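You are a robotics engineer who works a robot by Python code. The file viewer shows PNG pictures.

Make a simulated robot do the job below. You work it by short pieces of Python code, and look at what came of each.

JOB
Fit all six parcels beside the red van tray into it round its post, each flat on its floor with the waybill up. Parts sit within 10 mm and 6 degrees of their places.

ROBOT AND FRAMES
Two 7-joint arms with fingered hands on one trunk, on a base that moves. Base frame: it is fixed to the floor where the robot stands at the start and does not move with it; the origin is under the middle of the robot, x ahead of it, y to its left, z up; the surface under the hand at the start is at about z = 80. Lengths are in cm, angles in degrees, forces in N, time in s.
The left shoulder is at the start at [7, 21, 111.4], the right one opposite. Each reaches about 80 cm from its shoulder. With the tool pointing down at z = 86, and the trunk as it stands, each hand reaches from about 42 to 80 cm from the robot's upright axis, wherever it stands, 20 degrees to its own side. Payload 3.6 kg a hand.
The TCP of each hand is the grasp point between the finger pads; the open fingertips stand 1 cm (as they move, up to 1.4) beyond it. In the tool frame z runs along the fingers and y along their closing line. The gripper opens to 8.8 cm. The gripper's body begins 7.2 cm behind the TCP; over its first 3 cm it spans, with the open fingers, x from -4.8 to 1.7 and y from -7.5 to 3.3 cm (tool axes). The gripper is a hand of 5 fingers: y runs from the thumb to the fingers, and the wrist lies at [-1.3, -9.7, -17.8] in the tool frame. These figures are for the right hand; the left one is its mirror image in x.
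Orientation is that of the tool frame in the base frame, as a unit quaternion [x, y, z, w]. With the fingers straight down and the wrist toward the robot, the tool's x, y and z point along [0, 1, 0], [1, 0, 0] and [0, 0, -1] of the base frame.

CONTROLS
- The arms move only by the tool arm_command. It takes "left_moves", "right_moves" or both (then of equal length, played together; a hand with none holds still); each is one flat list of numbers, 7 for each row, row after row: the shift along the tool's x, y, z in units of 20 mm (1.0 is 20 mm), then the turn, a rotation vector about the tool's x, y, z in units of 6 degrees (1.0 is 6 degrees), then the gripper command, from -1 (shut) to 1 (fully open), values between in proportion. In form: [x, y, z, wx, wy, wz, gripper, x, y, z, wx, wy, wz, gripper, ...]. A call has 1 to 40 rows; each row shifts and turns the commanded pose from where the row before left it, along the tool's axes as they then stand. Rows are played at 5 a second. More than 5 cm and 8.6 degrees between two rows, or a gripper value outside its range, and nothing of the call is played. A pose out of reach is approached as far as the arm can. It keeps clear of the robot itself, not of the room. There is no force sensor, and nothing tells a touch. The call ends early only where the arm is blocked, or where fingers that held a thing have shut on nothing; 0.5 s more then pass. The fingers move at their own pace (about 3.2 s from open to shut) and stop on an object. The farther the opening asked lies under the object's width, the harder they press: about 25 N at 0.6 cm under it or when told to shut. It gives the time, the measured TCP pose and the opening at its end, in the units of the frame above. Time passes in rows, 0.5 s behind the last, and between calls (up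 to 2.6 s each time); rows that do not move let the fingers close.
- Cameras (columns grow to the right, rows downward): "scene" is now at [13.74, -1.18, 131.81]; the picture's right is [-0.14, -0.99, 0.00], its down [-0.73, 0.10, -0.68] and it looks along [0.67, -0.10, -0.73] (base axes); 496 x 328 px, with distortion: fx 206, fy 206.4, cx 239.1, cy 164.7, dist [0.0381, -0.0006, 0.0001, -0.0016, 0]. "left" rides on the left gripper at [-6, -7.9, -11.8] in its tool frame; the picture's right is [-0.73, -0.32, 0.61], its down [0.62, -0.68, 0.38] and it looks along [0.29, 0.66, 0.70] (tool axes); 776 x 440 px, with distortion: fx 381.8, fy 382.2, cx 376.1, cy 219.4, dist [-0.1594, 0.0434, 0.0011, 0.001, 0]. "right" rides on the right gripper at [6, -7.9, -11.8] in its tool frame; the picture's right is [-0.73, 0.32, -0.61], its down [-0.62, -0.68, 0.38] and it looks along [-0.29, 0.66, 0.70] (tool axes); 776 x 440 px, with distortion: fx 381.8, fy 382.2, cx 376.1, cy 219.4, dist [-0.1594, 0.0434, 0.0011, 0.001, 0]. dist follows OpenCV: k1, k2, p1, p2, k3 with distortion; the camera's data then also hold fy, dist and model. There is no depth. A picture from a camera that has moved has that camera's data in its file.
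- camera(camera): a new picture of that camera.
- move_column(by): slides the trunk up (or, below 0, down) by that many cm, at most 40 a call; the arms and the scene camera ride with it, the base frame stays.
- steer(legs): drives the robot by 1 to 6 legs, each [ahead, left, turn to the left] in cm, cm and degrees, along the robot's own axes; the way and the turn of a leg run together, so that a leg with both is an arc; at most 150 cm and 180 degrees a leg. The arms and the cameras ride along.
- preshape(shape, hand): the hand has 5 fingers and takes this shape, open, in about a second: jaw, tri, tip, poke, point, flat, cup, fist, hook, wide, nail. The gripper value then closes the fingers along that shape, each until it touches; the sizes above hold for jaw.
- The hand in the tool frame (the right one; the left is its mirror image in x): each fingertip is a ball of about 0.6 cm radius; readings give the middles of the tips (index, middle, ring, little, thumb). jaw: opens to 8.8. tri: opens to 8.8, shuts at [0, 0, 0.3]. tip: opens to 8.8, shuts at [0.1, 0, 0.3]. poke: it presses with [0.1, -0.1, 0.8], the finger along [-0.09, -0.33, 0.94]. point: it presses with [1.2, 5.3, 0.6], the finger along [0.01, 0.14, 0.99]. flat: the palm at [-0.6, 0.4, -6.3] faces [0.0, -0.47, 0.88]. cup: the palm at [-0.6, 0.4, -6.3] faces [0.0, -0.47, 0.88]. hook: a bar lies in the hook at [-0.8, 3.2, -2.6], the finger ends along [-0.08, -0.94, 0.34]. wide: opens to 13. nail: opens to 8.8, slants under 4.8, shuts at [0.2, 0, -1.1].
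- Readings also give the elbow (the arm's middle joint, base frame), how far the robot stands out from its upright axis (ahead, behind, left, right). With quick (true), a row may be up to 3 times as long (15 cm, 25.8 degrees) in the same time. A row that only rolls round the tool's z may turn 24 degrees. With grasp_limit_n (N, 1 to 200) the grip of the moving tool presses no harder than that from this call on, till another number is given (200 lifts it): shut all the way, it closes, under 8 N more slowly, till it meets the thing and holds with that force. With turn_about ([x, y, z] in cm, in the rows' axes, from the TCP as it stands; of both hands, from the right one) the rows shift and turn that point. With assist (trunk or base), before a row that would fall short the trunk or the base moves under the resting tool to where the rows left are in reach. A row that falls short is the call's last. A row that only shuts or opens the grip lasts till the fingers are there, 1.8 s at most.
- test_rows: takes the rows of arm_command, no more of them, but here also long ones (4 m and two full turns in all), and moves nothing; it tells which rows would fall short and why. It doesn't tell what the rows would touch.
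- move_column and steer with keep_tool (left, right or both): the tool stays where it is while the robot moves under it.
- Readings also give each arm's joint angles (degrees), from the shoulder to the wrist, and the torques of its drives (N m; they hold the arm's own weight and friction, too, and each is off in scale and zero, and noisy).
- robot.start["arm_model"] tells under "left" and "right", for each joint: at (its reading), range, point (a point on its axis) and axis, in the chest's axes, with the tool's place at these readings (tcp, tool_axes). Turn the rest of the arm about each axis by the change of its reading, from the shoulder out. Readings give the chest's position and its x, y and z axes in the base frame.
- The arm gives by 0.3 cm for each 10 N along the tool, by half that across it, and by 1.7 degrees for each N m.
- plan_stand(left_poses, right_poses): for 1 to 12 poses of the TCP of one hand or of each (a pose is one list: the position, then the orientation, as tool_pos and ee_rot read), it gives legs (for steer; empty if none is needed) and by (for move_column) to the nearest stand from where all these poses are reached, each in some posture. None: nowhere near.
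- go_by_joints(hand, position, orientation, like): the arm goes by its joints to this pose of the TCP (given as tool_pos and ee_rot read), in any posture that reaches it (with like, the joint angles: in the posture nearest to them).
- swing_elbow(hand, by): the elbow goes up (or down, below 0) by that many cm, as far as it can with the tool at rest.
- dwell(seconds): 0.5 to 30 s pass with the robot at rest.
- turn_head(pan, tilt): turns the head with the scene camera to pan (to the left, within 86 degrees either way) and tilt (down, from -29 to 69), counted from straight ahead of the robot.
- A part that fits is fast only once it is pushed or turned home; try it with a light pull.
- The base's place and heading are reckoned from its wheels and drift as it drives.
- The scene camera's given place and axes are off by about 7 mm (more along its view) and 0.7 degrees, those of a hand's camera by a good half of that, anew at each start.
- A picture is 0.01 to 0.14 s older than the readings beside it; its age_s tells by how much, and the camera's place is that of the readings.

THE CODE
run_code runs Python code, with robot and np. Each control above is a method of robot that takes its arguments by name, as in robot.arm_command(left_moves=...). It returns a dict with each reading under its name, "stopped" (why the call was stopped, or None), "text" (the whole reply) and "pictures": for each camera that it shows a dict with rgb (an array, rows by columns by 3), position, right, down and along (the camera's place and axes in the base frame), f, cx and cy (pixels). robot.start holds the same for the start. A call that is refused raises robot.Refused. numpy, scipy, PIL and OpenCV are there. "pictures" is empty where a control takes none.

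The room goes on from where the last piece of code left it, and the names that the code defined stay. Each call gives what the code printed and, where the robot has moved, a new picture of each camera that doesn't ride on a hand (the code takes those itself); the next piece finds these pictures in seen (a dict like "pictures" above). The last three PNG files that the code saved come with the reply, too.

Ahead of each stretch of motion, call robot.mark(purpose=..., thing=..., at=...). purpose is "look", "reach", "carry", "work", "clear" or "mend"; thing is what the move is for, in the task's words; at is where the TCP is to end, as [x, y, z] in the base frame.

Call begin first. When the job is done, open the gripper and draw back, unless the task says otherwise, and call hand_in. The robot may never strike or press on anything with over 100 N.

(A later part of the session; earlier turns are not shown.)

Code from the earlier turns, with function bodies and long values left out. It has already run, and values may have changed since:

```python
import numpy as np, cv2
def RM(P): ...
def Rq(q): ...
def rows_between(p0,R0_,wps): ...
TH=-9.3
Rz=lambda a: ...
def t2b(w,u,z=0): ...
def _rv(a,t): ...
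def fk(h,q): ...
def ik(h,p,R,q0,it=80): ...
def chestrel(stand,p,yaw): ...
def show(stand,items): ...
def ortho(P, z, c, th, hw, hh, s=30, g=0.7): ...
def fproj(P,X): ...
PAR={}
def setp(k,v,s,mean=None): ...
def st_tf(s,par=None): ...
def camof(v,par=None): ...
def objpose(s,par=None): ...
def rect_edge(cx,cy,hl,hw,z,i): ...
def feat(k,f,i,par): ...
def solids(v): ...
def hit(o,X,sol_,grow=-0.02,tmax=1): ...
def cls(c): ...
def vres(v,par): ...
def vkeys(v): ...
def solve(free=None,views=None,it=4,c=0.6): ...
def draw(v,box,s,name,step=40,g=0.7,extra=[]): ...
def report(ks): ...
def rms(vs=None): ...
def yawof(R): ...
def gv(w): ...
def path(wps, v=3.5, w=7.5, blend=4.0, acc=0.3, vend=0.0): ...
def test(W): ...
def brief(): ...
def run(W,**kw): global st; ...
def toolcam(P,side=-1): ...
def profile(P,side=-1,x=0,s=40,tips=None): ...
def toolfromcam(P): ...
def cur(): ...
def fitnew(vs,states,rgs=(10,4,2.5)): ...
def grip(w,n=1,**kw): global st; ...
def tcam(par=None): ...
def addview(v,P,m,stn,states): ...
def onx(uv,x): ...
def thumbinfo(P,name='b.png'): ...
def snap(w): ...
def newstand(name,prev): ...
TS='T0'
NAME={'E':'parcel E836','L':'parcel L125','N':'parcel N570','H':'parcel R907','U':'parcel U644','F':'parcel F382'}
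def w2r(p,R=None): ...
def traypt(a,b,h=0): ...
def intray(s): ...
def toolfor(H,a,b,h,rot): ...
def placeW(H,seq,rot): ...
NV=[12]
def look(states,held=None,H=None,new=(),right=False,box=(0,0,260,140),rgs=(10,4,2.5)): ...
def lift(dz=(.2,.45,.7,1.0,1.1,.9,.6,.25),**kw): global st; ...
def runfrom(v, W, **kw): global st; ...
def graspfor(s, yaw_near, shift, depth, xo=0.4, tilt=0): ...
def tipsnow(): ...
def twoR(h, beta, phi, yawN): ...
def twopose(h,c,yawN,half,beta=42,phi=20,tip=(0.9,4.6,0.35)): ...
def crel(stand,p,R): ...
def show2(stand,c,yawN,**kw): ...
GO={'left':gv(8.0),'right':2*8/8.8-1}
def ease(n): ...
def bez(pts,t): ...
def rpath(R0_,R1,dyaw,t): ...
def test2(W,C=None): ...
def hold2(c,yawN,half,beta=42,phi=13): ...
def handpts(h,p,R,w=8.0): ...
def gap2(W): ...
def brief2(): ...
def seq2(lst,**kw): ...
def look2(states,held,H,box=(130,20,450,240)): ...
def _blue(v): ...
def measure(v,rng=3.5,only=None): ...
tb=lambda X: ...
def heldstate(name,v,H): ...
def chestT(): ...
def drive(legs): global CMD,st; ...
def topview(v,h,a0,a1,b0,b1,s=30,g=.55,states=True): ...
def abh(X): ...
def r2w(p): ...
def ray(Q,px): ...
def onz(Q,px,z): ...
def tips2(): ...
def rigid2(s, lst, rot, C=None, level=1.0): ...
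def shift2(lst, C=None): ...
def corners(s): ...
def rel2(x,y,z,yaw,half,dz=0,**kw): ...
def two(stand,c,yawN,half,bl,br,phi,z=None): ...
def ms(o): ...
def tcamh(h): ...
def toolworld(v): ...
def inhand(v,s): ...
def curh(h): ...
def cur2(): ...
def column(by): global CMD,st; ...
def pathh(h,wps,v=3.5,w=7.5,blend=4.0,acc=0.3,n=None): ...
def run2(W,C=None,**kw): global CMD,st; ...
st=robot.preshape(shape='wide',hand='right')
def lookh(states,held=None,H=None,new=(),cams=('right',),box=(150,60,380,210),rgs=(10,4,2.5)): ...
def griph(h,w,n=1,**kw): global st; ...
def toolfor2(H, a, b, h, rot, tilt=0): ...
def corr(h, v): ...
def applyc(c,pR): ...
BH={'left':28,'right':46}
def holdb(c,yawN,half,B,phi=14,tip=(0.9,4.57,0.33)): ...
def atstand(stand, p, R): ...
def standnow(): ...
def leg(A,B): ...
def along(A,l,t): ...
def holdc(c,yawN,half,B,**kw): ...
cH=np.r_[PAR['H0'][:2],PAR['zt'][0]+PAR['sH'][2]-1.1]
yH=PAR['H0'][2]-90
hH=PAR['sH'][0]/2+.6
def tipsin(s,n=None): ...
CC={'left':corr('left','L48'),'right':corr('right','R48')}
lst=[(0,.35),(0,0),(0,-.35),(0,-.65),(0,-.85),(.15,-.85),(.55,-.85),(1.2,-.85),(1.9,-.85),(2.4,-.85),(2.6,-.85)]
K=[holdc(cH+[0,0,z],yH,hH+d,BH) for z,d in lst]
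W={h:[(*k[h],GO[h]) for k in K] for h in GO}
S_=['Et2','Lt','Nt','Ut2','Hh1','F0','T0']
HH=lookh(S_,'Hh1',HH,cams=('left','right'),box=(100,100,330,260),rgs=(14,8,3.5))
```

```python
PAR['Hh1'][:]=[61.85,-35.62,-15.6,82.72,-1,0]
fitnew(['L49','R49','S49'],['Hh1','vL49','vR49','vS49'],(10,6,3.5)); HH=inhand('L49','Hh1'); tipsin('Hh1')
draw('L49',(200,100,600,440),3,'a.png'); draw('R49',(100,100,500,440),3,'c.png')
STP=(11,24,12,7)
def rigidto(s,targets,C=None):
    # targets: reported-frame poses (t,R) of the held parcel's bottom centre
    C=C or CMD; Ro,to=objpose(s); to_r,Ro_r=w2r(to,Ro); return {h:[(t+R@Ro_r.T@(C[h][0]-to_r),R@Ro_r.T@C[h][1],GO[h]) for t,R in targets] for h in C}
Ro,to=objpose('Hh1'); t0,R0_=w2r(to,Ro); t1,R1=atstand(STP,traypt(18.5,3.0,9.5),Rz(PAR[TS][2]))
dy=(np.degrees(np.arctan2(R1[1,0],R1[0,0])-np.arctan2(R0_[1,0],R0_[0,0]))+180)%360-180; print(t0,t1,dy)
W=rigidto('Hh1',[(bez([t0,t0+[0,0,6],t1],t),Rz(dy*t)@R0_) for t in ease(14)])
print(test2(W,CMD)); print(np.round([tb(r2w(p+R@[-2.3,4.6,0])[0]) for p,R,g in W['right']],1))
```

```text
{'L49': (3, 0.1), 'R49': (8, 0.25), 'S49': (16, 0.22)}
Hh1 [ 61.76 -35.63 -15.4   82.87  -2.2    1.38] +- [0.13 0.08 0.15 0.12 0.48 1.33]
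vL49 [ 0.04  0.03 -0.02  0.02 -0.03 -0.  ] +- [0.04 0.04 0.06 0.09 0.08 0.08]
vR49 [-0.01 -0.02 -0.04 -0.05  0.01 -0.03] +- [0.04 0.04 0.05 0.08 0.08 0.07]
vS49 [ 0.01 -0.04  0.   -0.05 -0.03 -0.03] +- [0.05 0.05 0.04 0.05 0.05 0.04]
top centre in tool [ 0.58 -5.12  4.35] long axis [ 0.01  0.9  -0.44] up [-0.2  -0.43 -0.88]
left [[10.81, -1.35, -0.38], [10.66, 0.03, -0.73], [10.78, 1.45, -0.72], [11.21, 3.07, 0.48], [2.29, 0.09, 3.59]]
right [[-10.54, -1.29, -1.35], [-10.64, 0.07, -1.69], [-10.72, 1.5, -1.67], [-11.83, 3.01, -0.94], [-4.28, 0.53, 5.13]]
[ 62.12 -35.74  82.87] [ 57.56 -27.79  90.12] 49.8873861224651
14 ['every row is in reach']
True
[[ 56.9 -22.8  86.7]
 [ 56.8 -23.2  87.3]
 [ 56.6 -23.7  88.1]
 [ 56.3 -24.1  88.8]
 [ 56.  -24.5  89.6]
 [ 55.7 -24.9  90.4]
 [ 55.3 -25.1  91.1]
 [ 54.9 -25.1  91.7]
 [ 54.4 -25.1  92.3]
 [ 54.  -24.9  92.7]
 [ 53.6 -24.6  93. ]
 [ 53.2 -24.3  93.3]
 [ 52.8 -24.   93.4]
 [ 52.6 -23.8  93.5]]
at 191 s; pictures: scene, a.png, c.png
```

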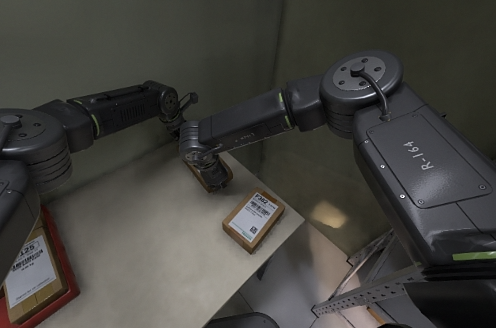

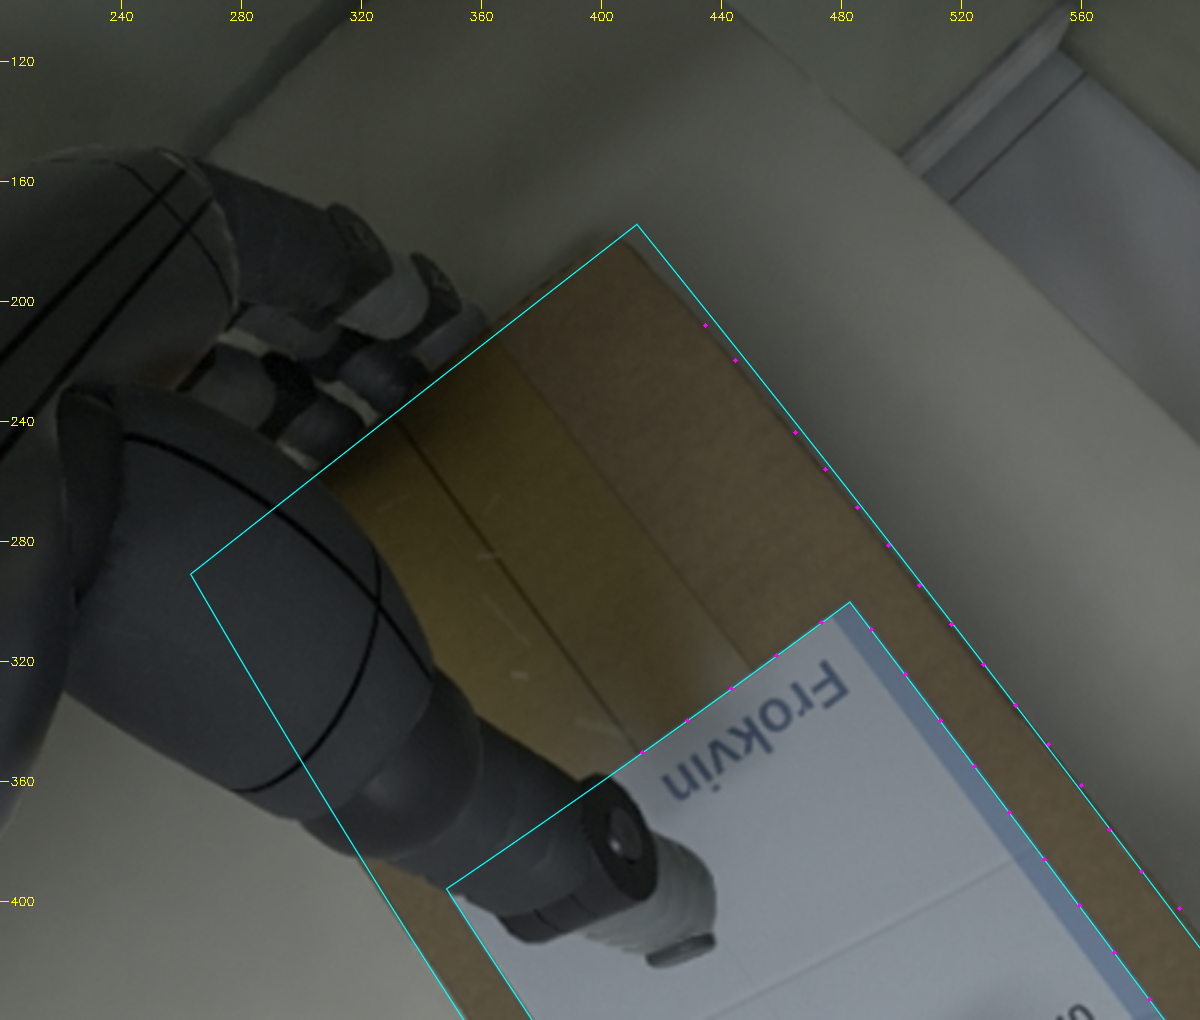

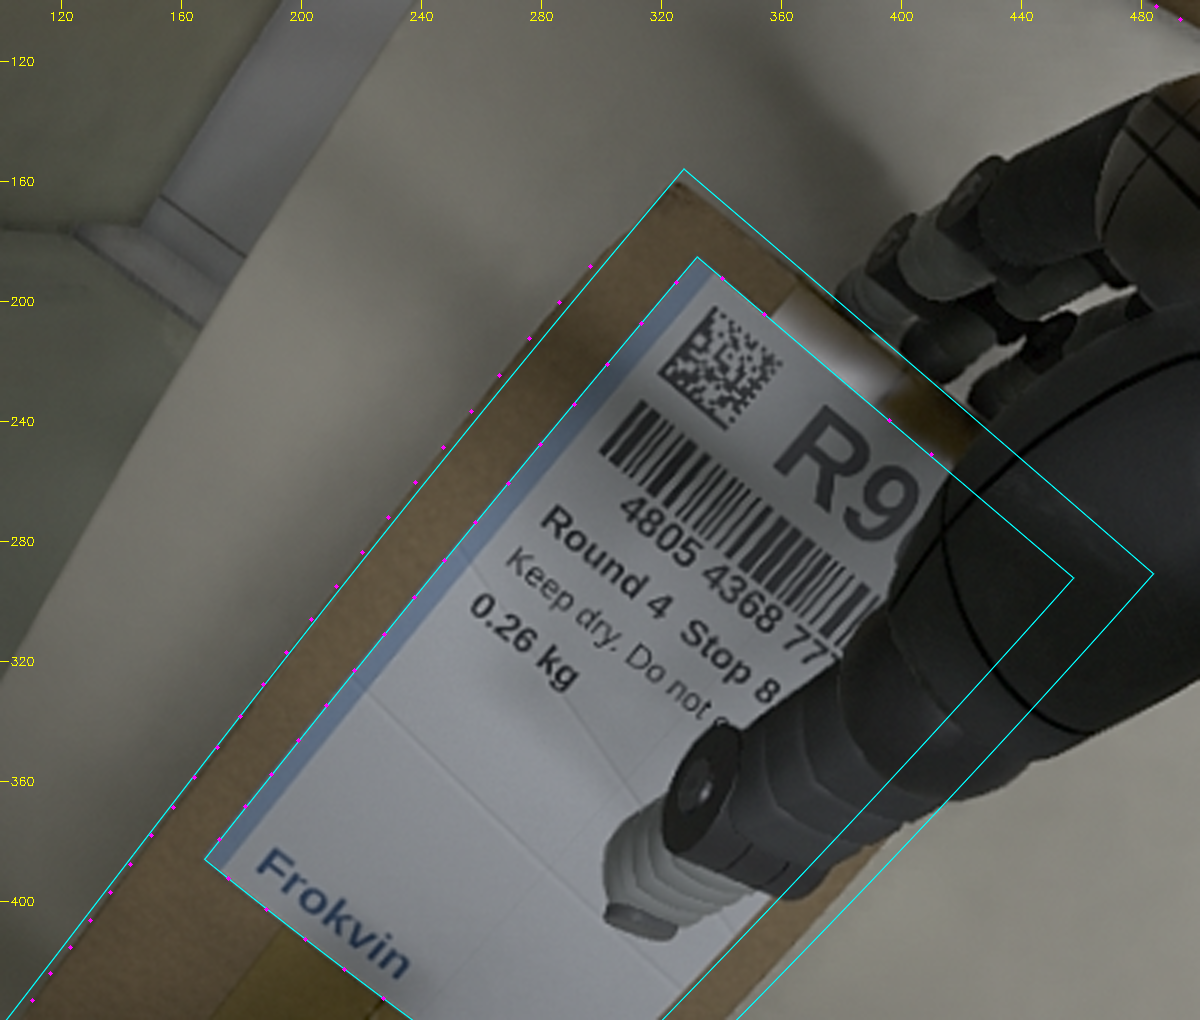

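```python
run2(W)
def squeeze():
    C=cur2(); return np.linalg.norm(C['left'][0]-C['right'][0])-np.linalg.norm(CMD['left'][0]-CMD['right'][0])
sq=squeeze(); print('squeeze',sq)
if not st['stopped'] and sq>0.9:
    A=standnow(); legs=[leg(A,np.array(STP[:3],float))]; print(legs,[along(A,legs[0],t) for t in(.25,.5,.75,1)])
    drive(legs); print('squeeze',squeeze())
    newstand('st5','st4'); STN='st5'; S_=['Et2','Lt','Nt','Ut2','Hh2','F0','T0']
    HH=lookh(S_,'Hh2',HH,new=['st5'],cams=('left','right'),box=(90,90,320,230),rgs=(14,10,4,2.5)); intray('Hh2'); tipsin('Hh2'); print(standnow())
```

```text
t 194.8 None
left [63.41, -24.21, 96.27] cmd [ 62.67 -24.56  96.32] dR [-0.87 -0.25  0.31] [[-0.52, 4.67, 0.24], [0.99, 4.58, 0.36], [2.37, 4.61, 0.09]] [112.9, 33.8, -124.6, 106.4, 84.4, -65.0, 150.7] [12.29, -7.29, 10.86, 3.18, 1.46, 3.31, -0.06]
right [51.32, -31.91, 97.08] cmd [ 51.86 -31.48  97.33] dR [-1.26 -0.49  0.23] [[0.48, 4.6, 0.44], [-0.9, 4.6, 0.28], [-2.25, 4.5, 0.04]] [108.1, 25.6, -115.9, 111.1, -96.6, 61.5, 8.8] [14.38, -4.44, 11.79, -1.02, -0.8, -4.13, -0.25]
squeeze 1.390386676809376
[[-7.730879249075918, 17.67715190338479, 46.09127568089158]] [array([ 15.48,  10.47, -22.57]), array([ 14.91,  15.25, -11.05]), array([13.4 , 19.82,  0.48]), array([11., 24., 12.])]
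t 205.5 None
left [67.22, 38.02, 96.28] cmd [67.11 37.31 96.41] dR [-0.91 -0.22  0.05] [[-0.54, 4.57, 0.36], [0.94, 4.58, 0.25], [2.36, 4.72, 0.07]] [112.8, 33.8, -124.6, 106.2, 84.5, -65.0, 150.7] [12.17, -7.99, 10.68, 3.46, 1.53, 3.43, -0.11]
right [64.71, 23.88, 97.02] cmd [64.83 24.68 97.42] dR [-1.36 -0.57  0.09] [[0.47, 4.62, 0.25], [-0.9, 4.6, 0.28], [-2.24, 4.64, -0.03]] [108.0, 25.6, -115.9, 111.0, -96.6, 61.5, 8.7] [15.22, -4.58, 12.04, -1.08, -0.91, -4.26, -0.16]
[ 11.5   24.46 118.57] [14.86, 21.93, 3.8] [56.3, 26.7, 43.5, 38.8]
squeeze 1.5189129171465776
{'L50': (19, 0.24), 'R50': (28, 0.18), 'S50': (28, 0.35)}
Hh2 [65.58 31.14 80.28 90.06 -0.06 -0.64] +- [0.05 0.05 0.13 0.04 0.38 0.35]
st5 [-0.32 -0.05 -0.22] +- [0.05 0.08 0.06]
vL50 [ 0.02  0.01  0.07 -0.01  0.02  0.04] +- [0.04 0.04 0.03 0.06 0.06 0.06]
vR50 [ 0.03  0.02 -0.03 -0.01 -0.   -0.01] +- [0.04 0.04 0.02 0.05 0.05 0.06]
vS50 [-0.    0.    0.04  0.    0.02 -0.05] +- [0.05 0.05 0.04 0.05 0.05 0.05]
top centre in tool [ 0.7  -5.39  4.3 ] long axis [-0.01  0.89 -0.46] up [-0.24 -0.45 -0.86]
Hh2 centre a,b,h 17.69 2.79 9.45 yaw -0.26 a [ 7.45  7.49 27.9  27.94] b [-2.01 -1.92  7.49  7.59] h [9.34 9.33 9.57 9.56]
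left [[10.66, -1.33, -0.83], [10.7, 0.13, -1.1], [10.89, 1.53, -1.36], [11.38, 3.14, -0.18], [2.64, 0.12, 3.37]]
right [[-10.73, -1.27, -0.82], [-10.71, 0.06, -1.15], [-10.96, 1.41, -1.28], [-11.99, 2.94, -0.53], [-4.19, 0.74, 5.32]]
[10.82 23.94 12.88]
at 206 s; pictures: scene, a.png, b.png, c.png
```

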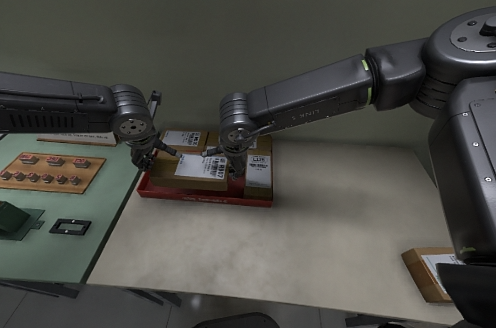

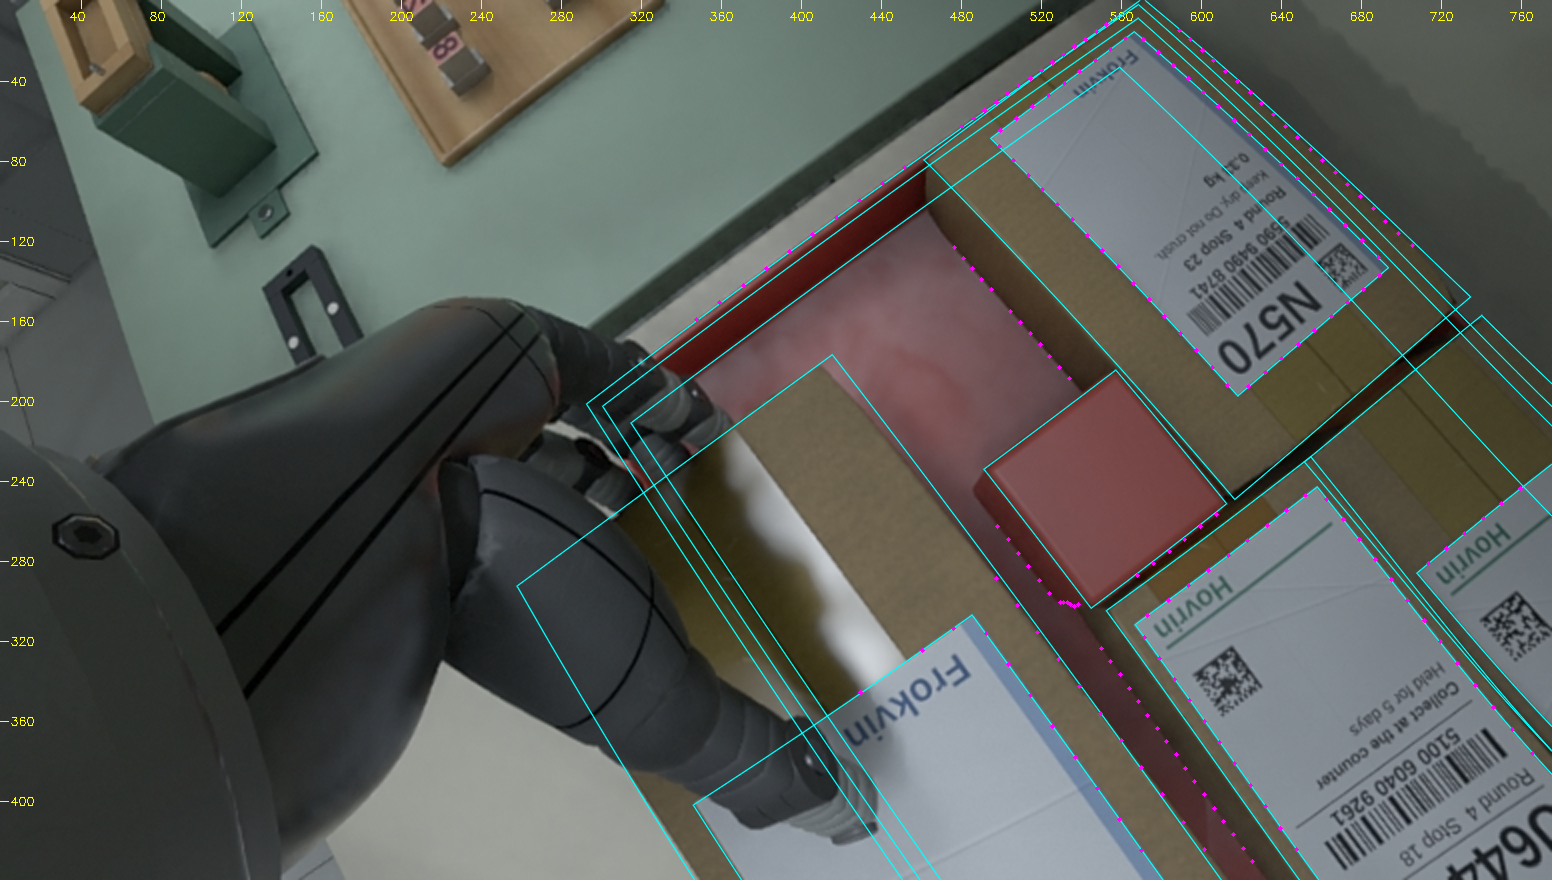

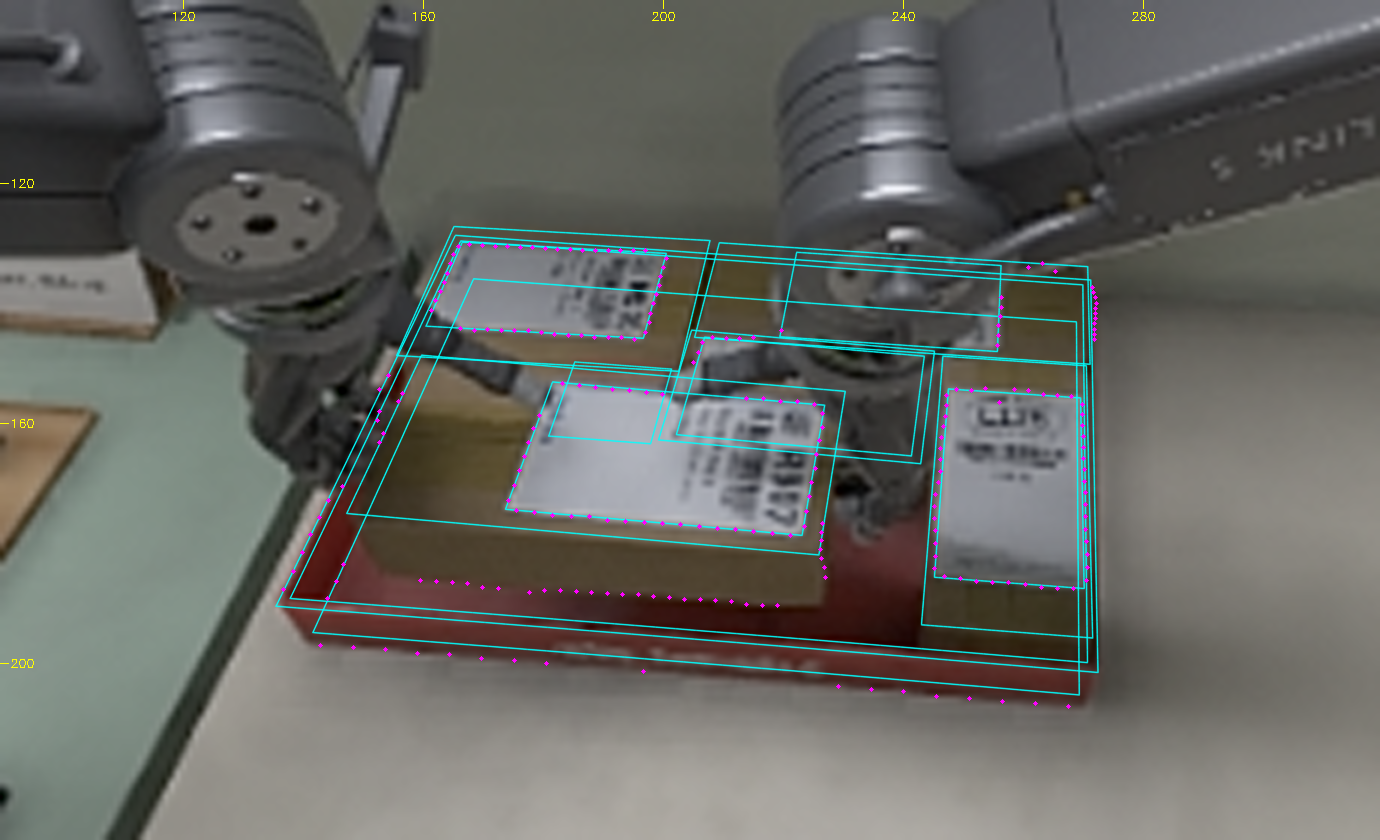

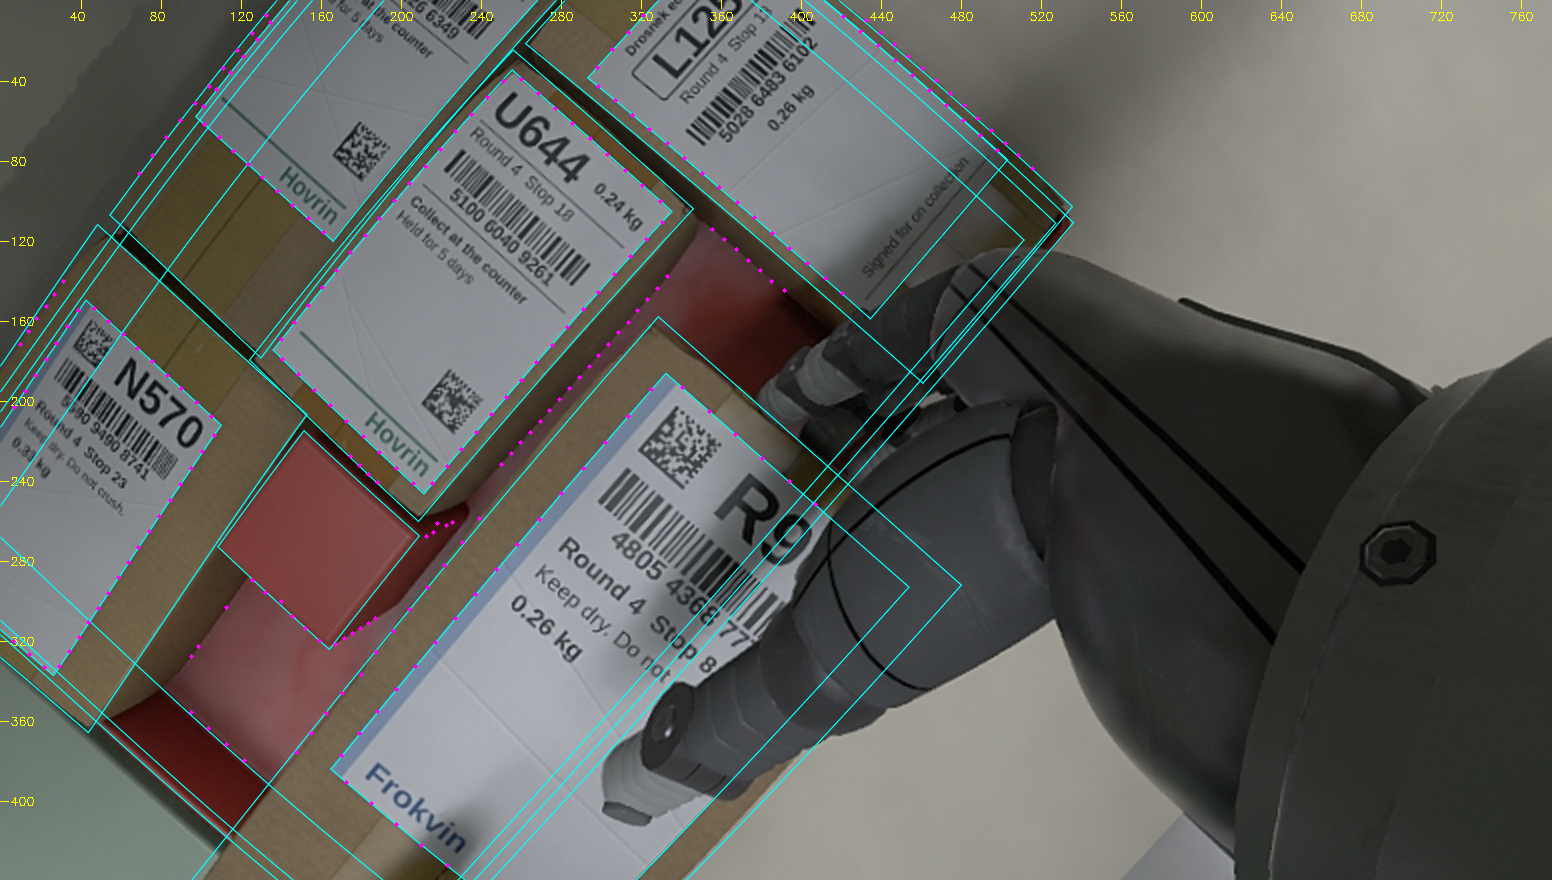

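```python
p0=abh(objpose('Hh2')[1])[0]
lst=[(*bez([p0,(18.1,4.2,7),(18.2,4.6,4.6),(18.2,5.15,4.1)],t),t,0,0) for t in ease(8)]; print(np.round(lst,2))
W=rigid2('Hh2',lst,0,level=.6)
if test2(W,CMD):
    run2(W); S_=['Et2','Lt','Nt','Ut2','Hh3','F0','T0']
    HH=lookh(S_,'Hh3',HH,cams=('left','right'),box=(90,90,320,230),rgs=(10,4,2.5)); intray('Hh3'); print(corners('Hh3')); report(['sT','sH'])
```

```text
[[17.78  3.09  8.89  0.08  0.    0.  ]
 [17.9   3.5   8.04  0.19  0.    0.  ]
 [18.01  3.92  7.04  0.34  0.    0.  ]
 [18.1   4.29  6.04  0.5   0.    0.  ]
 [18.16  4.6   5.2   0.66  0.    0.  ]
 [18.19  4.84  4.59  0.81  0.    0.  ]
 [18.2   5.03  4.25  0.92  0.    0.  ]
 [18.2   5.15  4.1   1.    0.    0.  ]]
8 ['every row is in reach']
t 207.6 None
left [69.39, 37.31, 91.11] cmd [69.34 36.48 91.02] dR [-1.14 -0.11 -0.11] [[-0.52, 4.52, 0.28], [0.92, 4.54, 0.31], [2.36, 4.72, 0.07]] [103.0, 30.3, -122.4, 98.2, 79.1, -63.1, 150.7] [12.17, -7.78, 10.99, 3.57, 1.39, 3.27, -0.14]
right [66.83, 23.0, 91.68] cmd [67.12 23.84 92.11] dR [-1.4  -0.1   0.18] [[0.47, 4.62, 0.25], [-1.04, 4.61, 0.31], [-2.24, 4.64, -0.03]] [101.5, 24.8, -119.0, 105.0, -102.1, 57.3, 6.4] [15.06, -6.08, 12.23, -0.76, -0.83, -4.18, -0.16]
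{'L51': (17, 0.31), 'R51': (22, 0.21), 'S51': (25, 0.37)}
Hh3 [67.73 30.29 80.74 84.83  0.42 -0.86] +- [0.05 0.05 0.13 0.04 0.44 0.43]
vL51 [ 0.01 -0.01  0.07 -0.05  0.03 -0.04] +- [0.03 0.04 0.02 0.06 0.06 0.05]
vR51 [ 0.03 -0.04  0.02  0.02 -0.04  0.02] +- [0.03 0.03 0.02 0.05 0.05 0.05]
vS51 [-0.01  0.01  0.03 -0.    0.04 -0.02] +- [0.05 0.05 0.03 0.05 0.04 0.04]
top centre in tool [ 0.72 -5.44  4.33] long axis [-0.01  0.88 -0.47] up [-0.25 -0.46 -0.85]
Hh3 centre a,b,h 18.18 5.05 4.22 yaw 0.20 a [ 7.94  7.98 28.39 28.42] b [0.27 0.34 9.76 9.84] h [4.03 4.1  4.33 4.4 ]
[[28.39  9.84  4.03]
 [28.42  0.34  4.1 ]
 [ 7.94  9.76  4.33]
 [ 7.98  0.27  4.4 ]
 [28.46  9.87  8.67]
 [28.49  0.37  8.74]
 [ 8.01  9.8   8.97]
 [ 8.05  0.3   9.04]]
sT [41.67 28.74  3.73  0.52  0.43  6.45  1.06  5.62  6.1 ] +- [0.03 0.02 0.02 0.01 0.01 0.01 0.01 0.01 0.01]
sH [20.45  9.5   4.64 -2.88  0.02] +- [0.02 0.02 0.01 0.01 0.01]
at 208 s; pictures: scene, a.png, b.png, c.png
```

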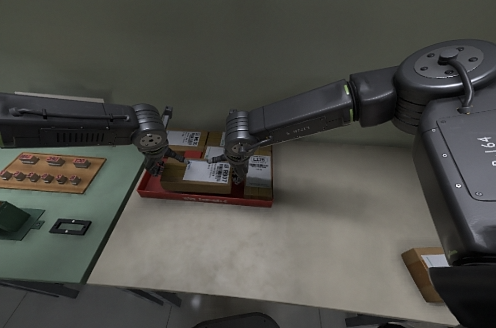

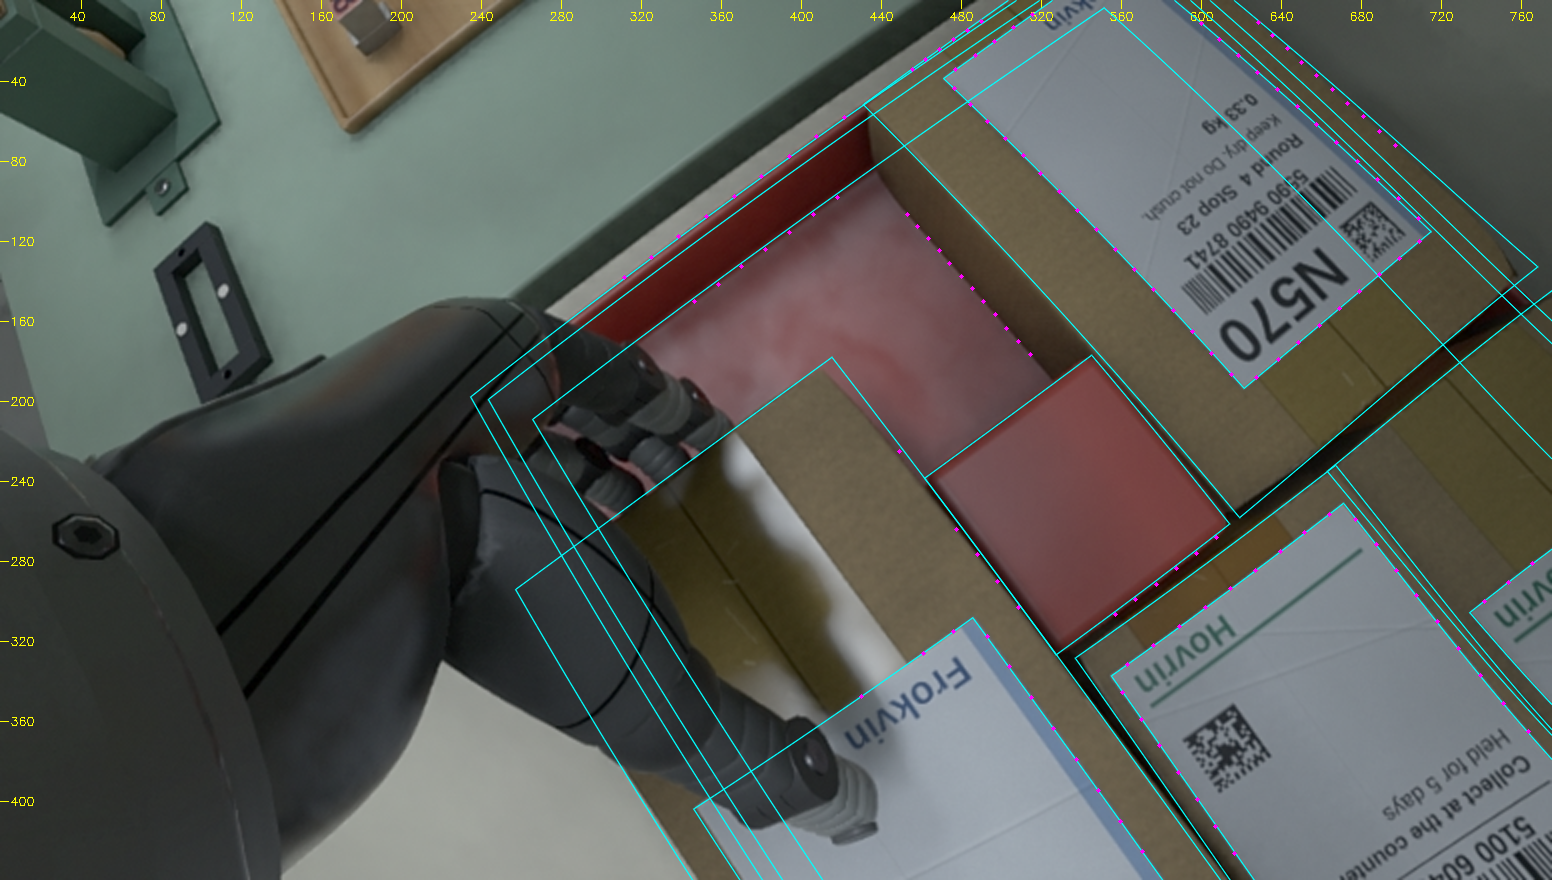

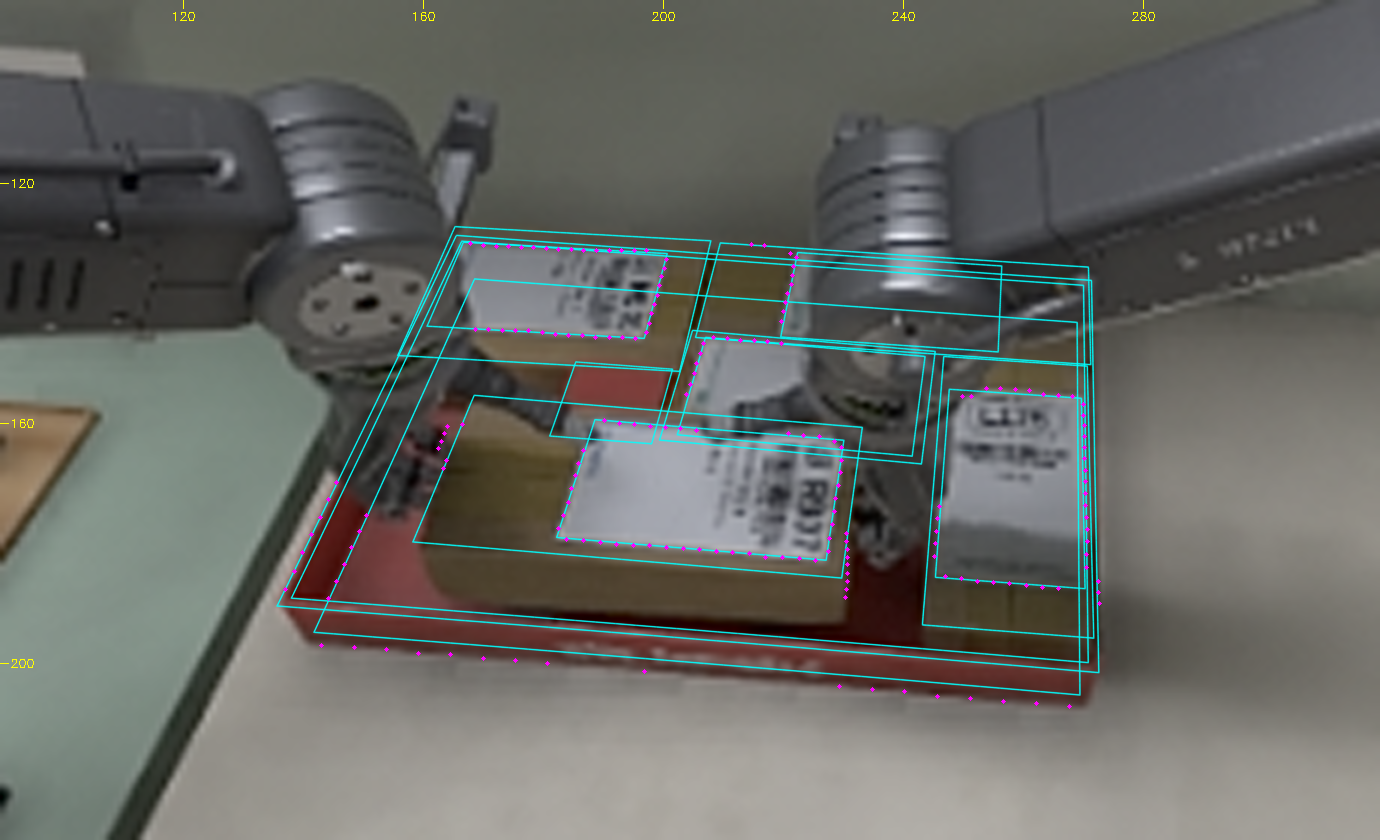

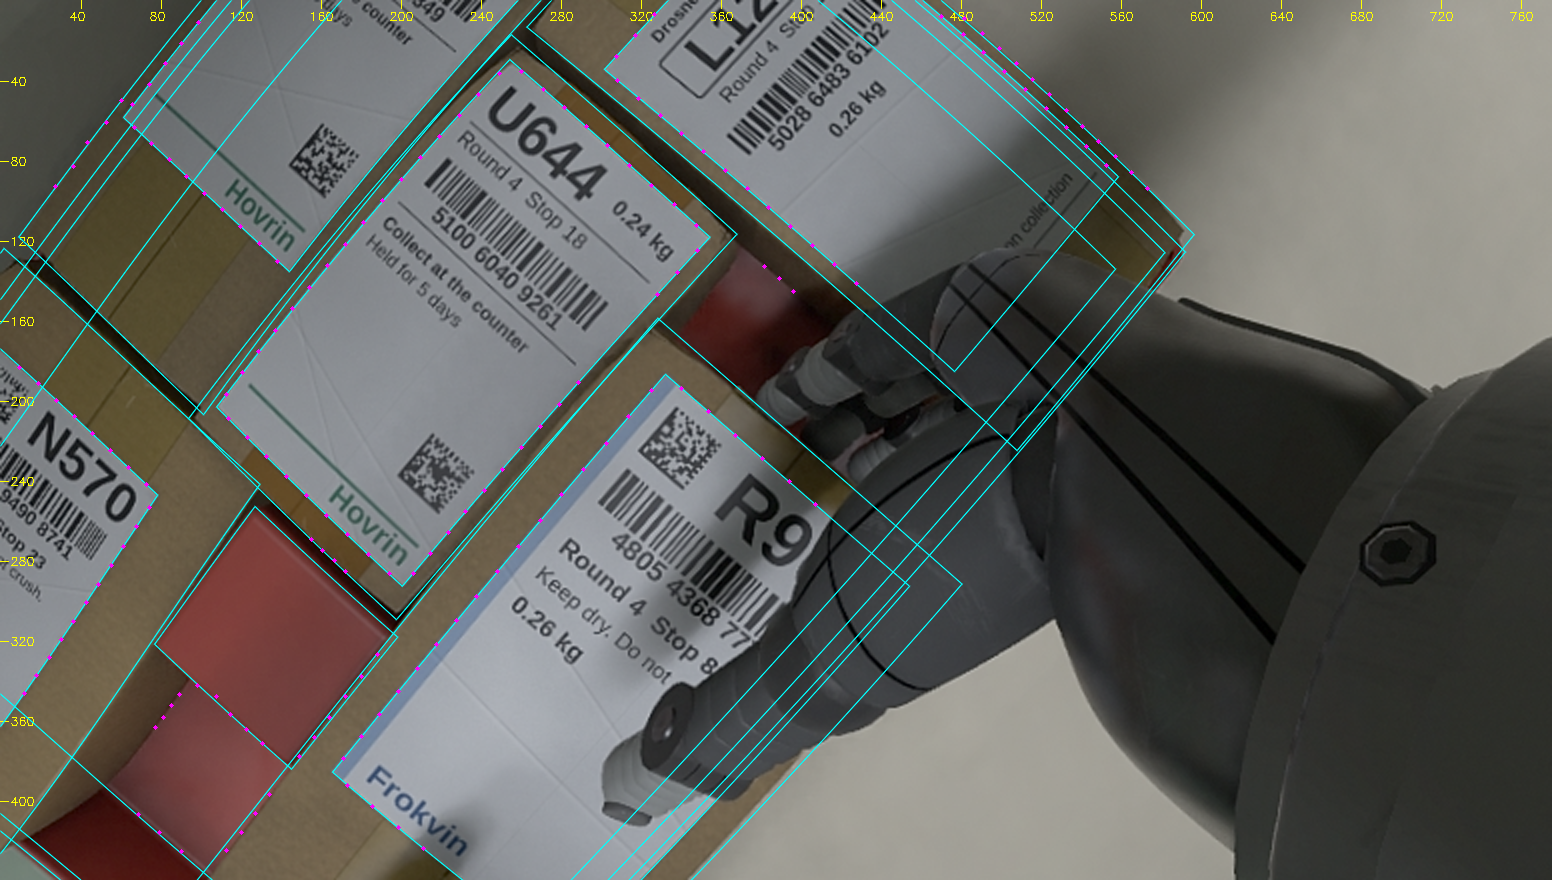

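```python
lst=[(18.2,5.22,4.15,.6,0,0),(18.2,5.33,3.9,1,0,0),(18.2,5.34,3.4,1,0,0),(18.2,5.34,2.75,1,0,0),(18.2,5.3,2.0,1,0,0),(18.2,5.23,1.25,1,0,0),(18.2,5.18,.6,1,0,0),(18.2,5.15,.2,1,0,0),(18.2,5.15,.03,1,0,0)]
W=rigid2('Hh3',lst,0,level=.8)
if test2(W,CMD):
    run2(W); S_=['Et2','Lt','Nt','Ut2','Hh4','F0','T0']
    HH=lookh(S_,'Hh4',HH,cams=('left','right'),box=(90,90,320,230),rgs=(10,4,2.5)); intray('Hh4'); print(corners('Hh4')); print(tips2())
```

```text
9 ['every row is in reach']
t 209.7 None
left [69.64, 37.44, 86.67] cmd [69.43 36.52 86.77] dR [-1.06 -0.34 -0.12] [[-0.51, 4.5, 0.3], [0.84, 4.54, 0.34], [2.36, 4.72, 0.07]] [97.3, 29.7, -123.1, 95.4, 74.5, -59.2, 151.9] [11.54, -7.72, 9.42, 4.67, 1.27, 3.11, -0.12]
right [66.94, 23.16, 87.65] cmd [67.16 23.91 88.01] dR [-1.13 -0.09  0.09] [[0.47, 4.62, 0.25], [-0.83, 4.59, 0.25], [-2.24, 4.64, -0.03]] [96.8, 22.6, -120.9, 102.1, -107.2, 55.4, 9.0] [15.17, -6.16, 11.64, 0.2, -0.87, -3.78, -0.14]
{'L52': (14, 0.56), 'R52': (16, 0.33), 'S52': (28, 0.28)}
Hh4 [67.82 30.36 80.19 80.68  1.27 -0.09] +- [0.05 0.06 0.14 0.05 0.53 0.57]
vL52 [-0.01 -0.04  0.04 -0.05  0.04 -0.08] +- [0.03 0.03 0.03 0.06 0.07 0.05]
vR52 [ 0.06  0.07 -0.06  0.06 -0.04  0.01] +- [0.03 0.03 0.02 0.07 0.06 0.04]
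vS52 [-0.02  0.01  0.03 -0.    0.03  0.  ] +- [0.05 0.05 0.03 0.05 0.04 0.04]
top centre in tool [ 0.72 -5.42  4.4 ] long axis [-0.02  0.88 -0.47] up [-0.27 -0.46 -0.85]
Hh4 centre a,b,h 18.10 5.12 0.06 yaw -0.34 a [ 7.85  7.9  28.3  28.35] b [0.31 0.43 9.81 9.93] h [-0.07  0.14 -0.03  0.18]
[[28.35  9.81 -0.07]
 [28.3   0.31  0.14]
 [ 7.9   9.93 -0.03]
 [ 7.85  0.43  0.18]
 [28.36  9.91  4.57]
 [28.31  0.41  4.78]
 [ 7.91 10.03  4.6 ]
 [ 7.85  0.53  4.81]]
{'left': array([[ 8.09,  6.85,  3.68],
       [ 8.02,  5.42,  3.28],
       [ 7.86,  3.87,  3.08],
       [ 7.2 ,  2.35,  4.18],
       [15.96,  5.19,  7.98]]), 'right': array([[27.91,  6.42,  3.88],
       [27.92,  5.1 ,  3.48],
       [28.15,  3.72,  3.38],
       [29.21,  2.17,  4.08],
       [21.48,  4.26, 10.18]])}
at 210 s; pictures: scene, a.png, b.png, c.png
```

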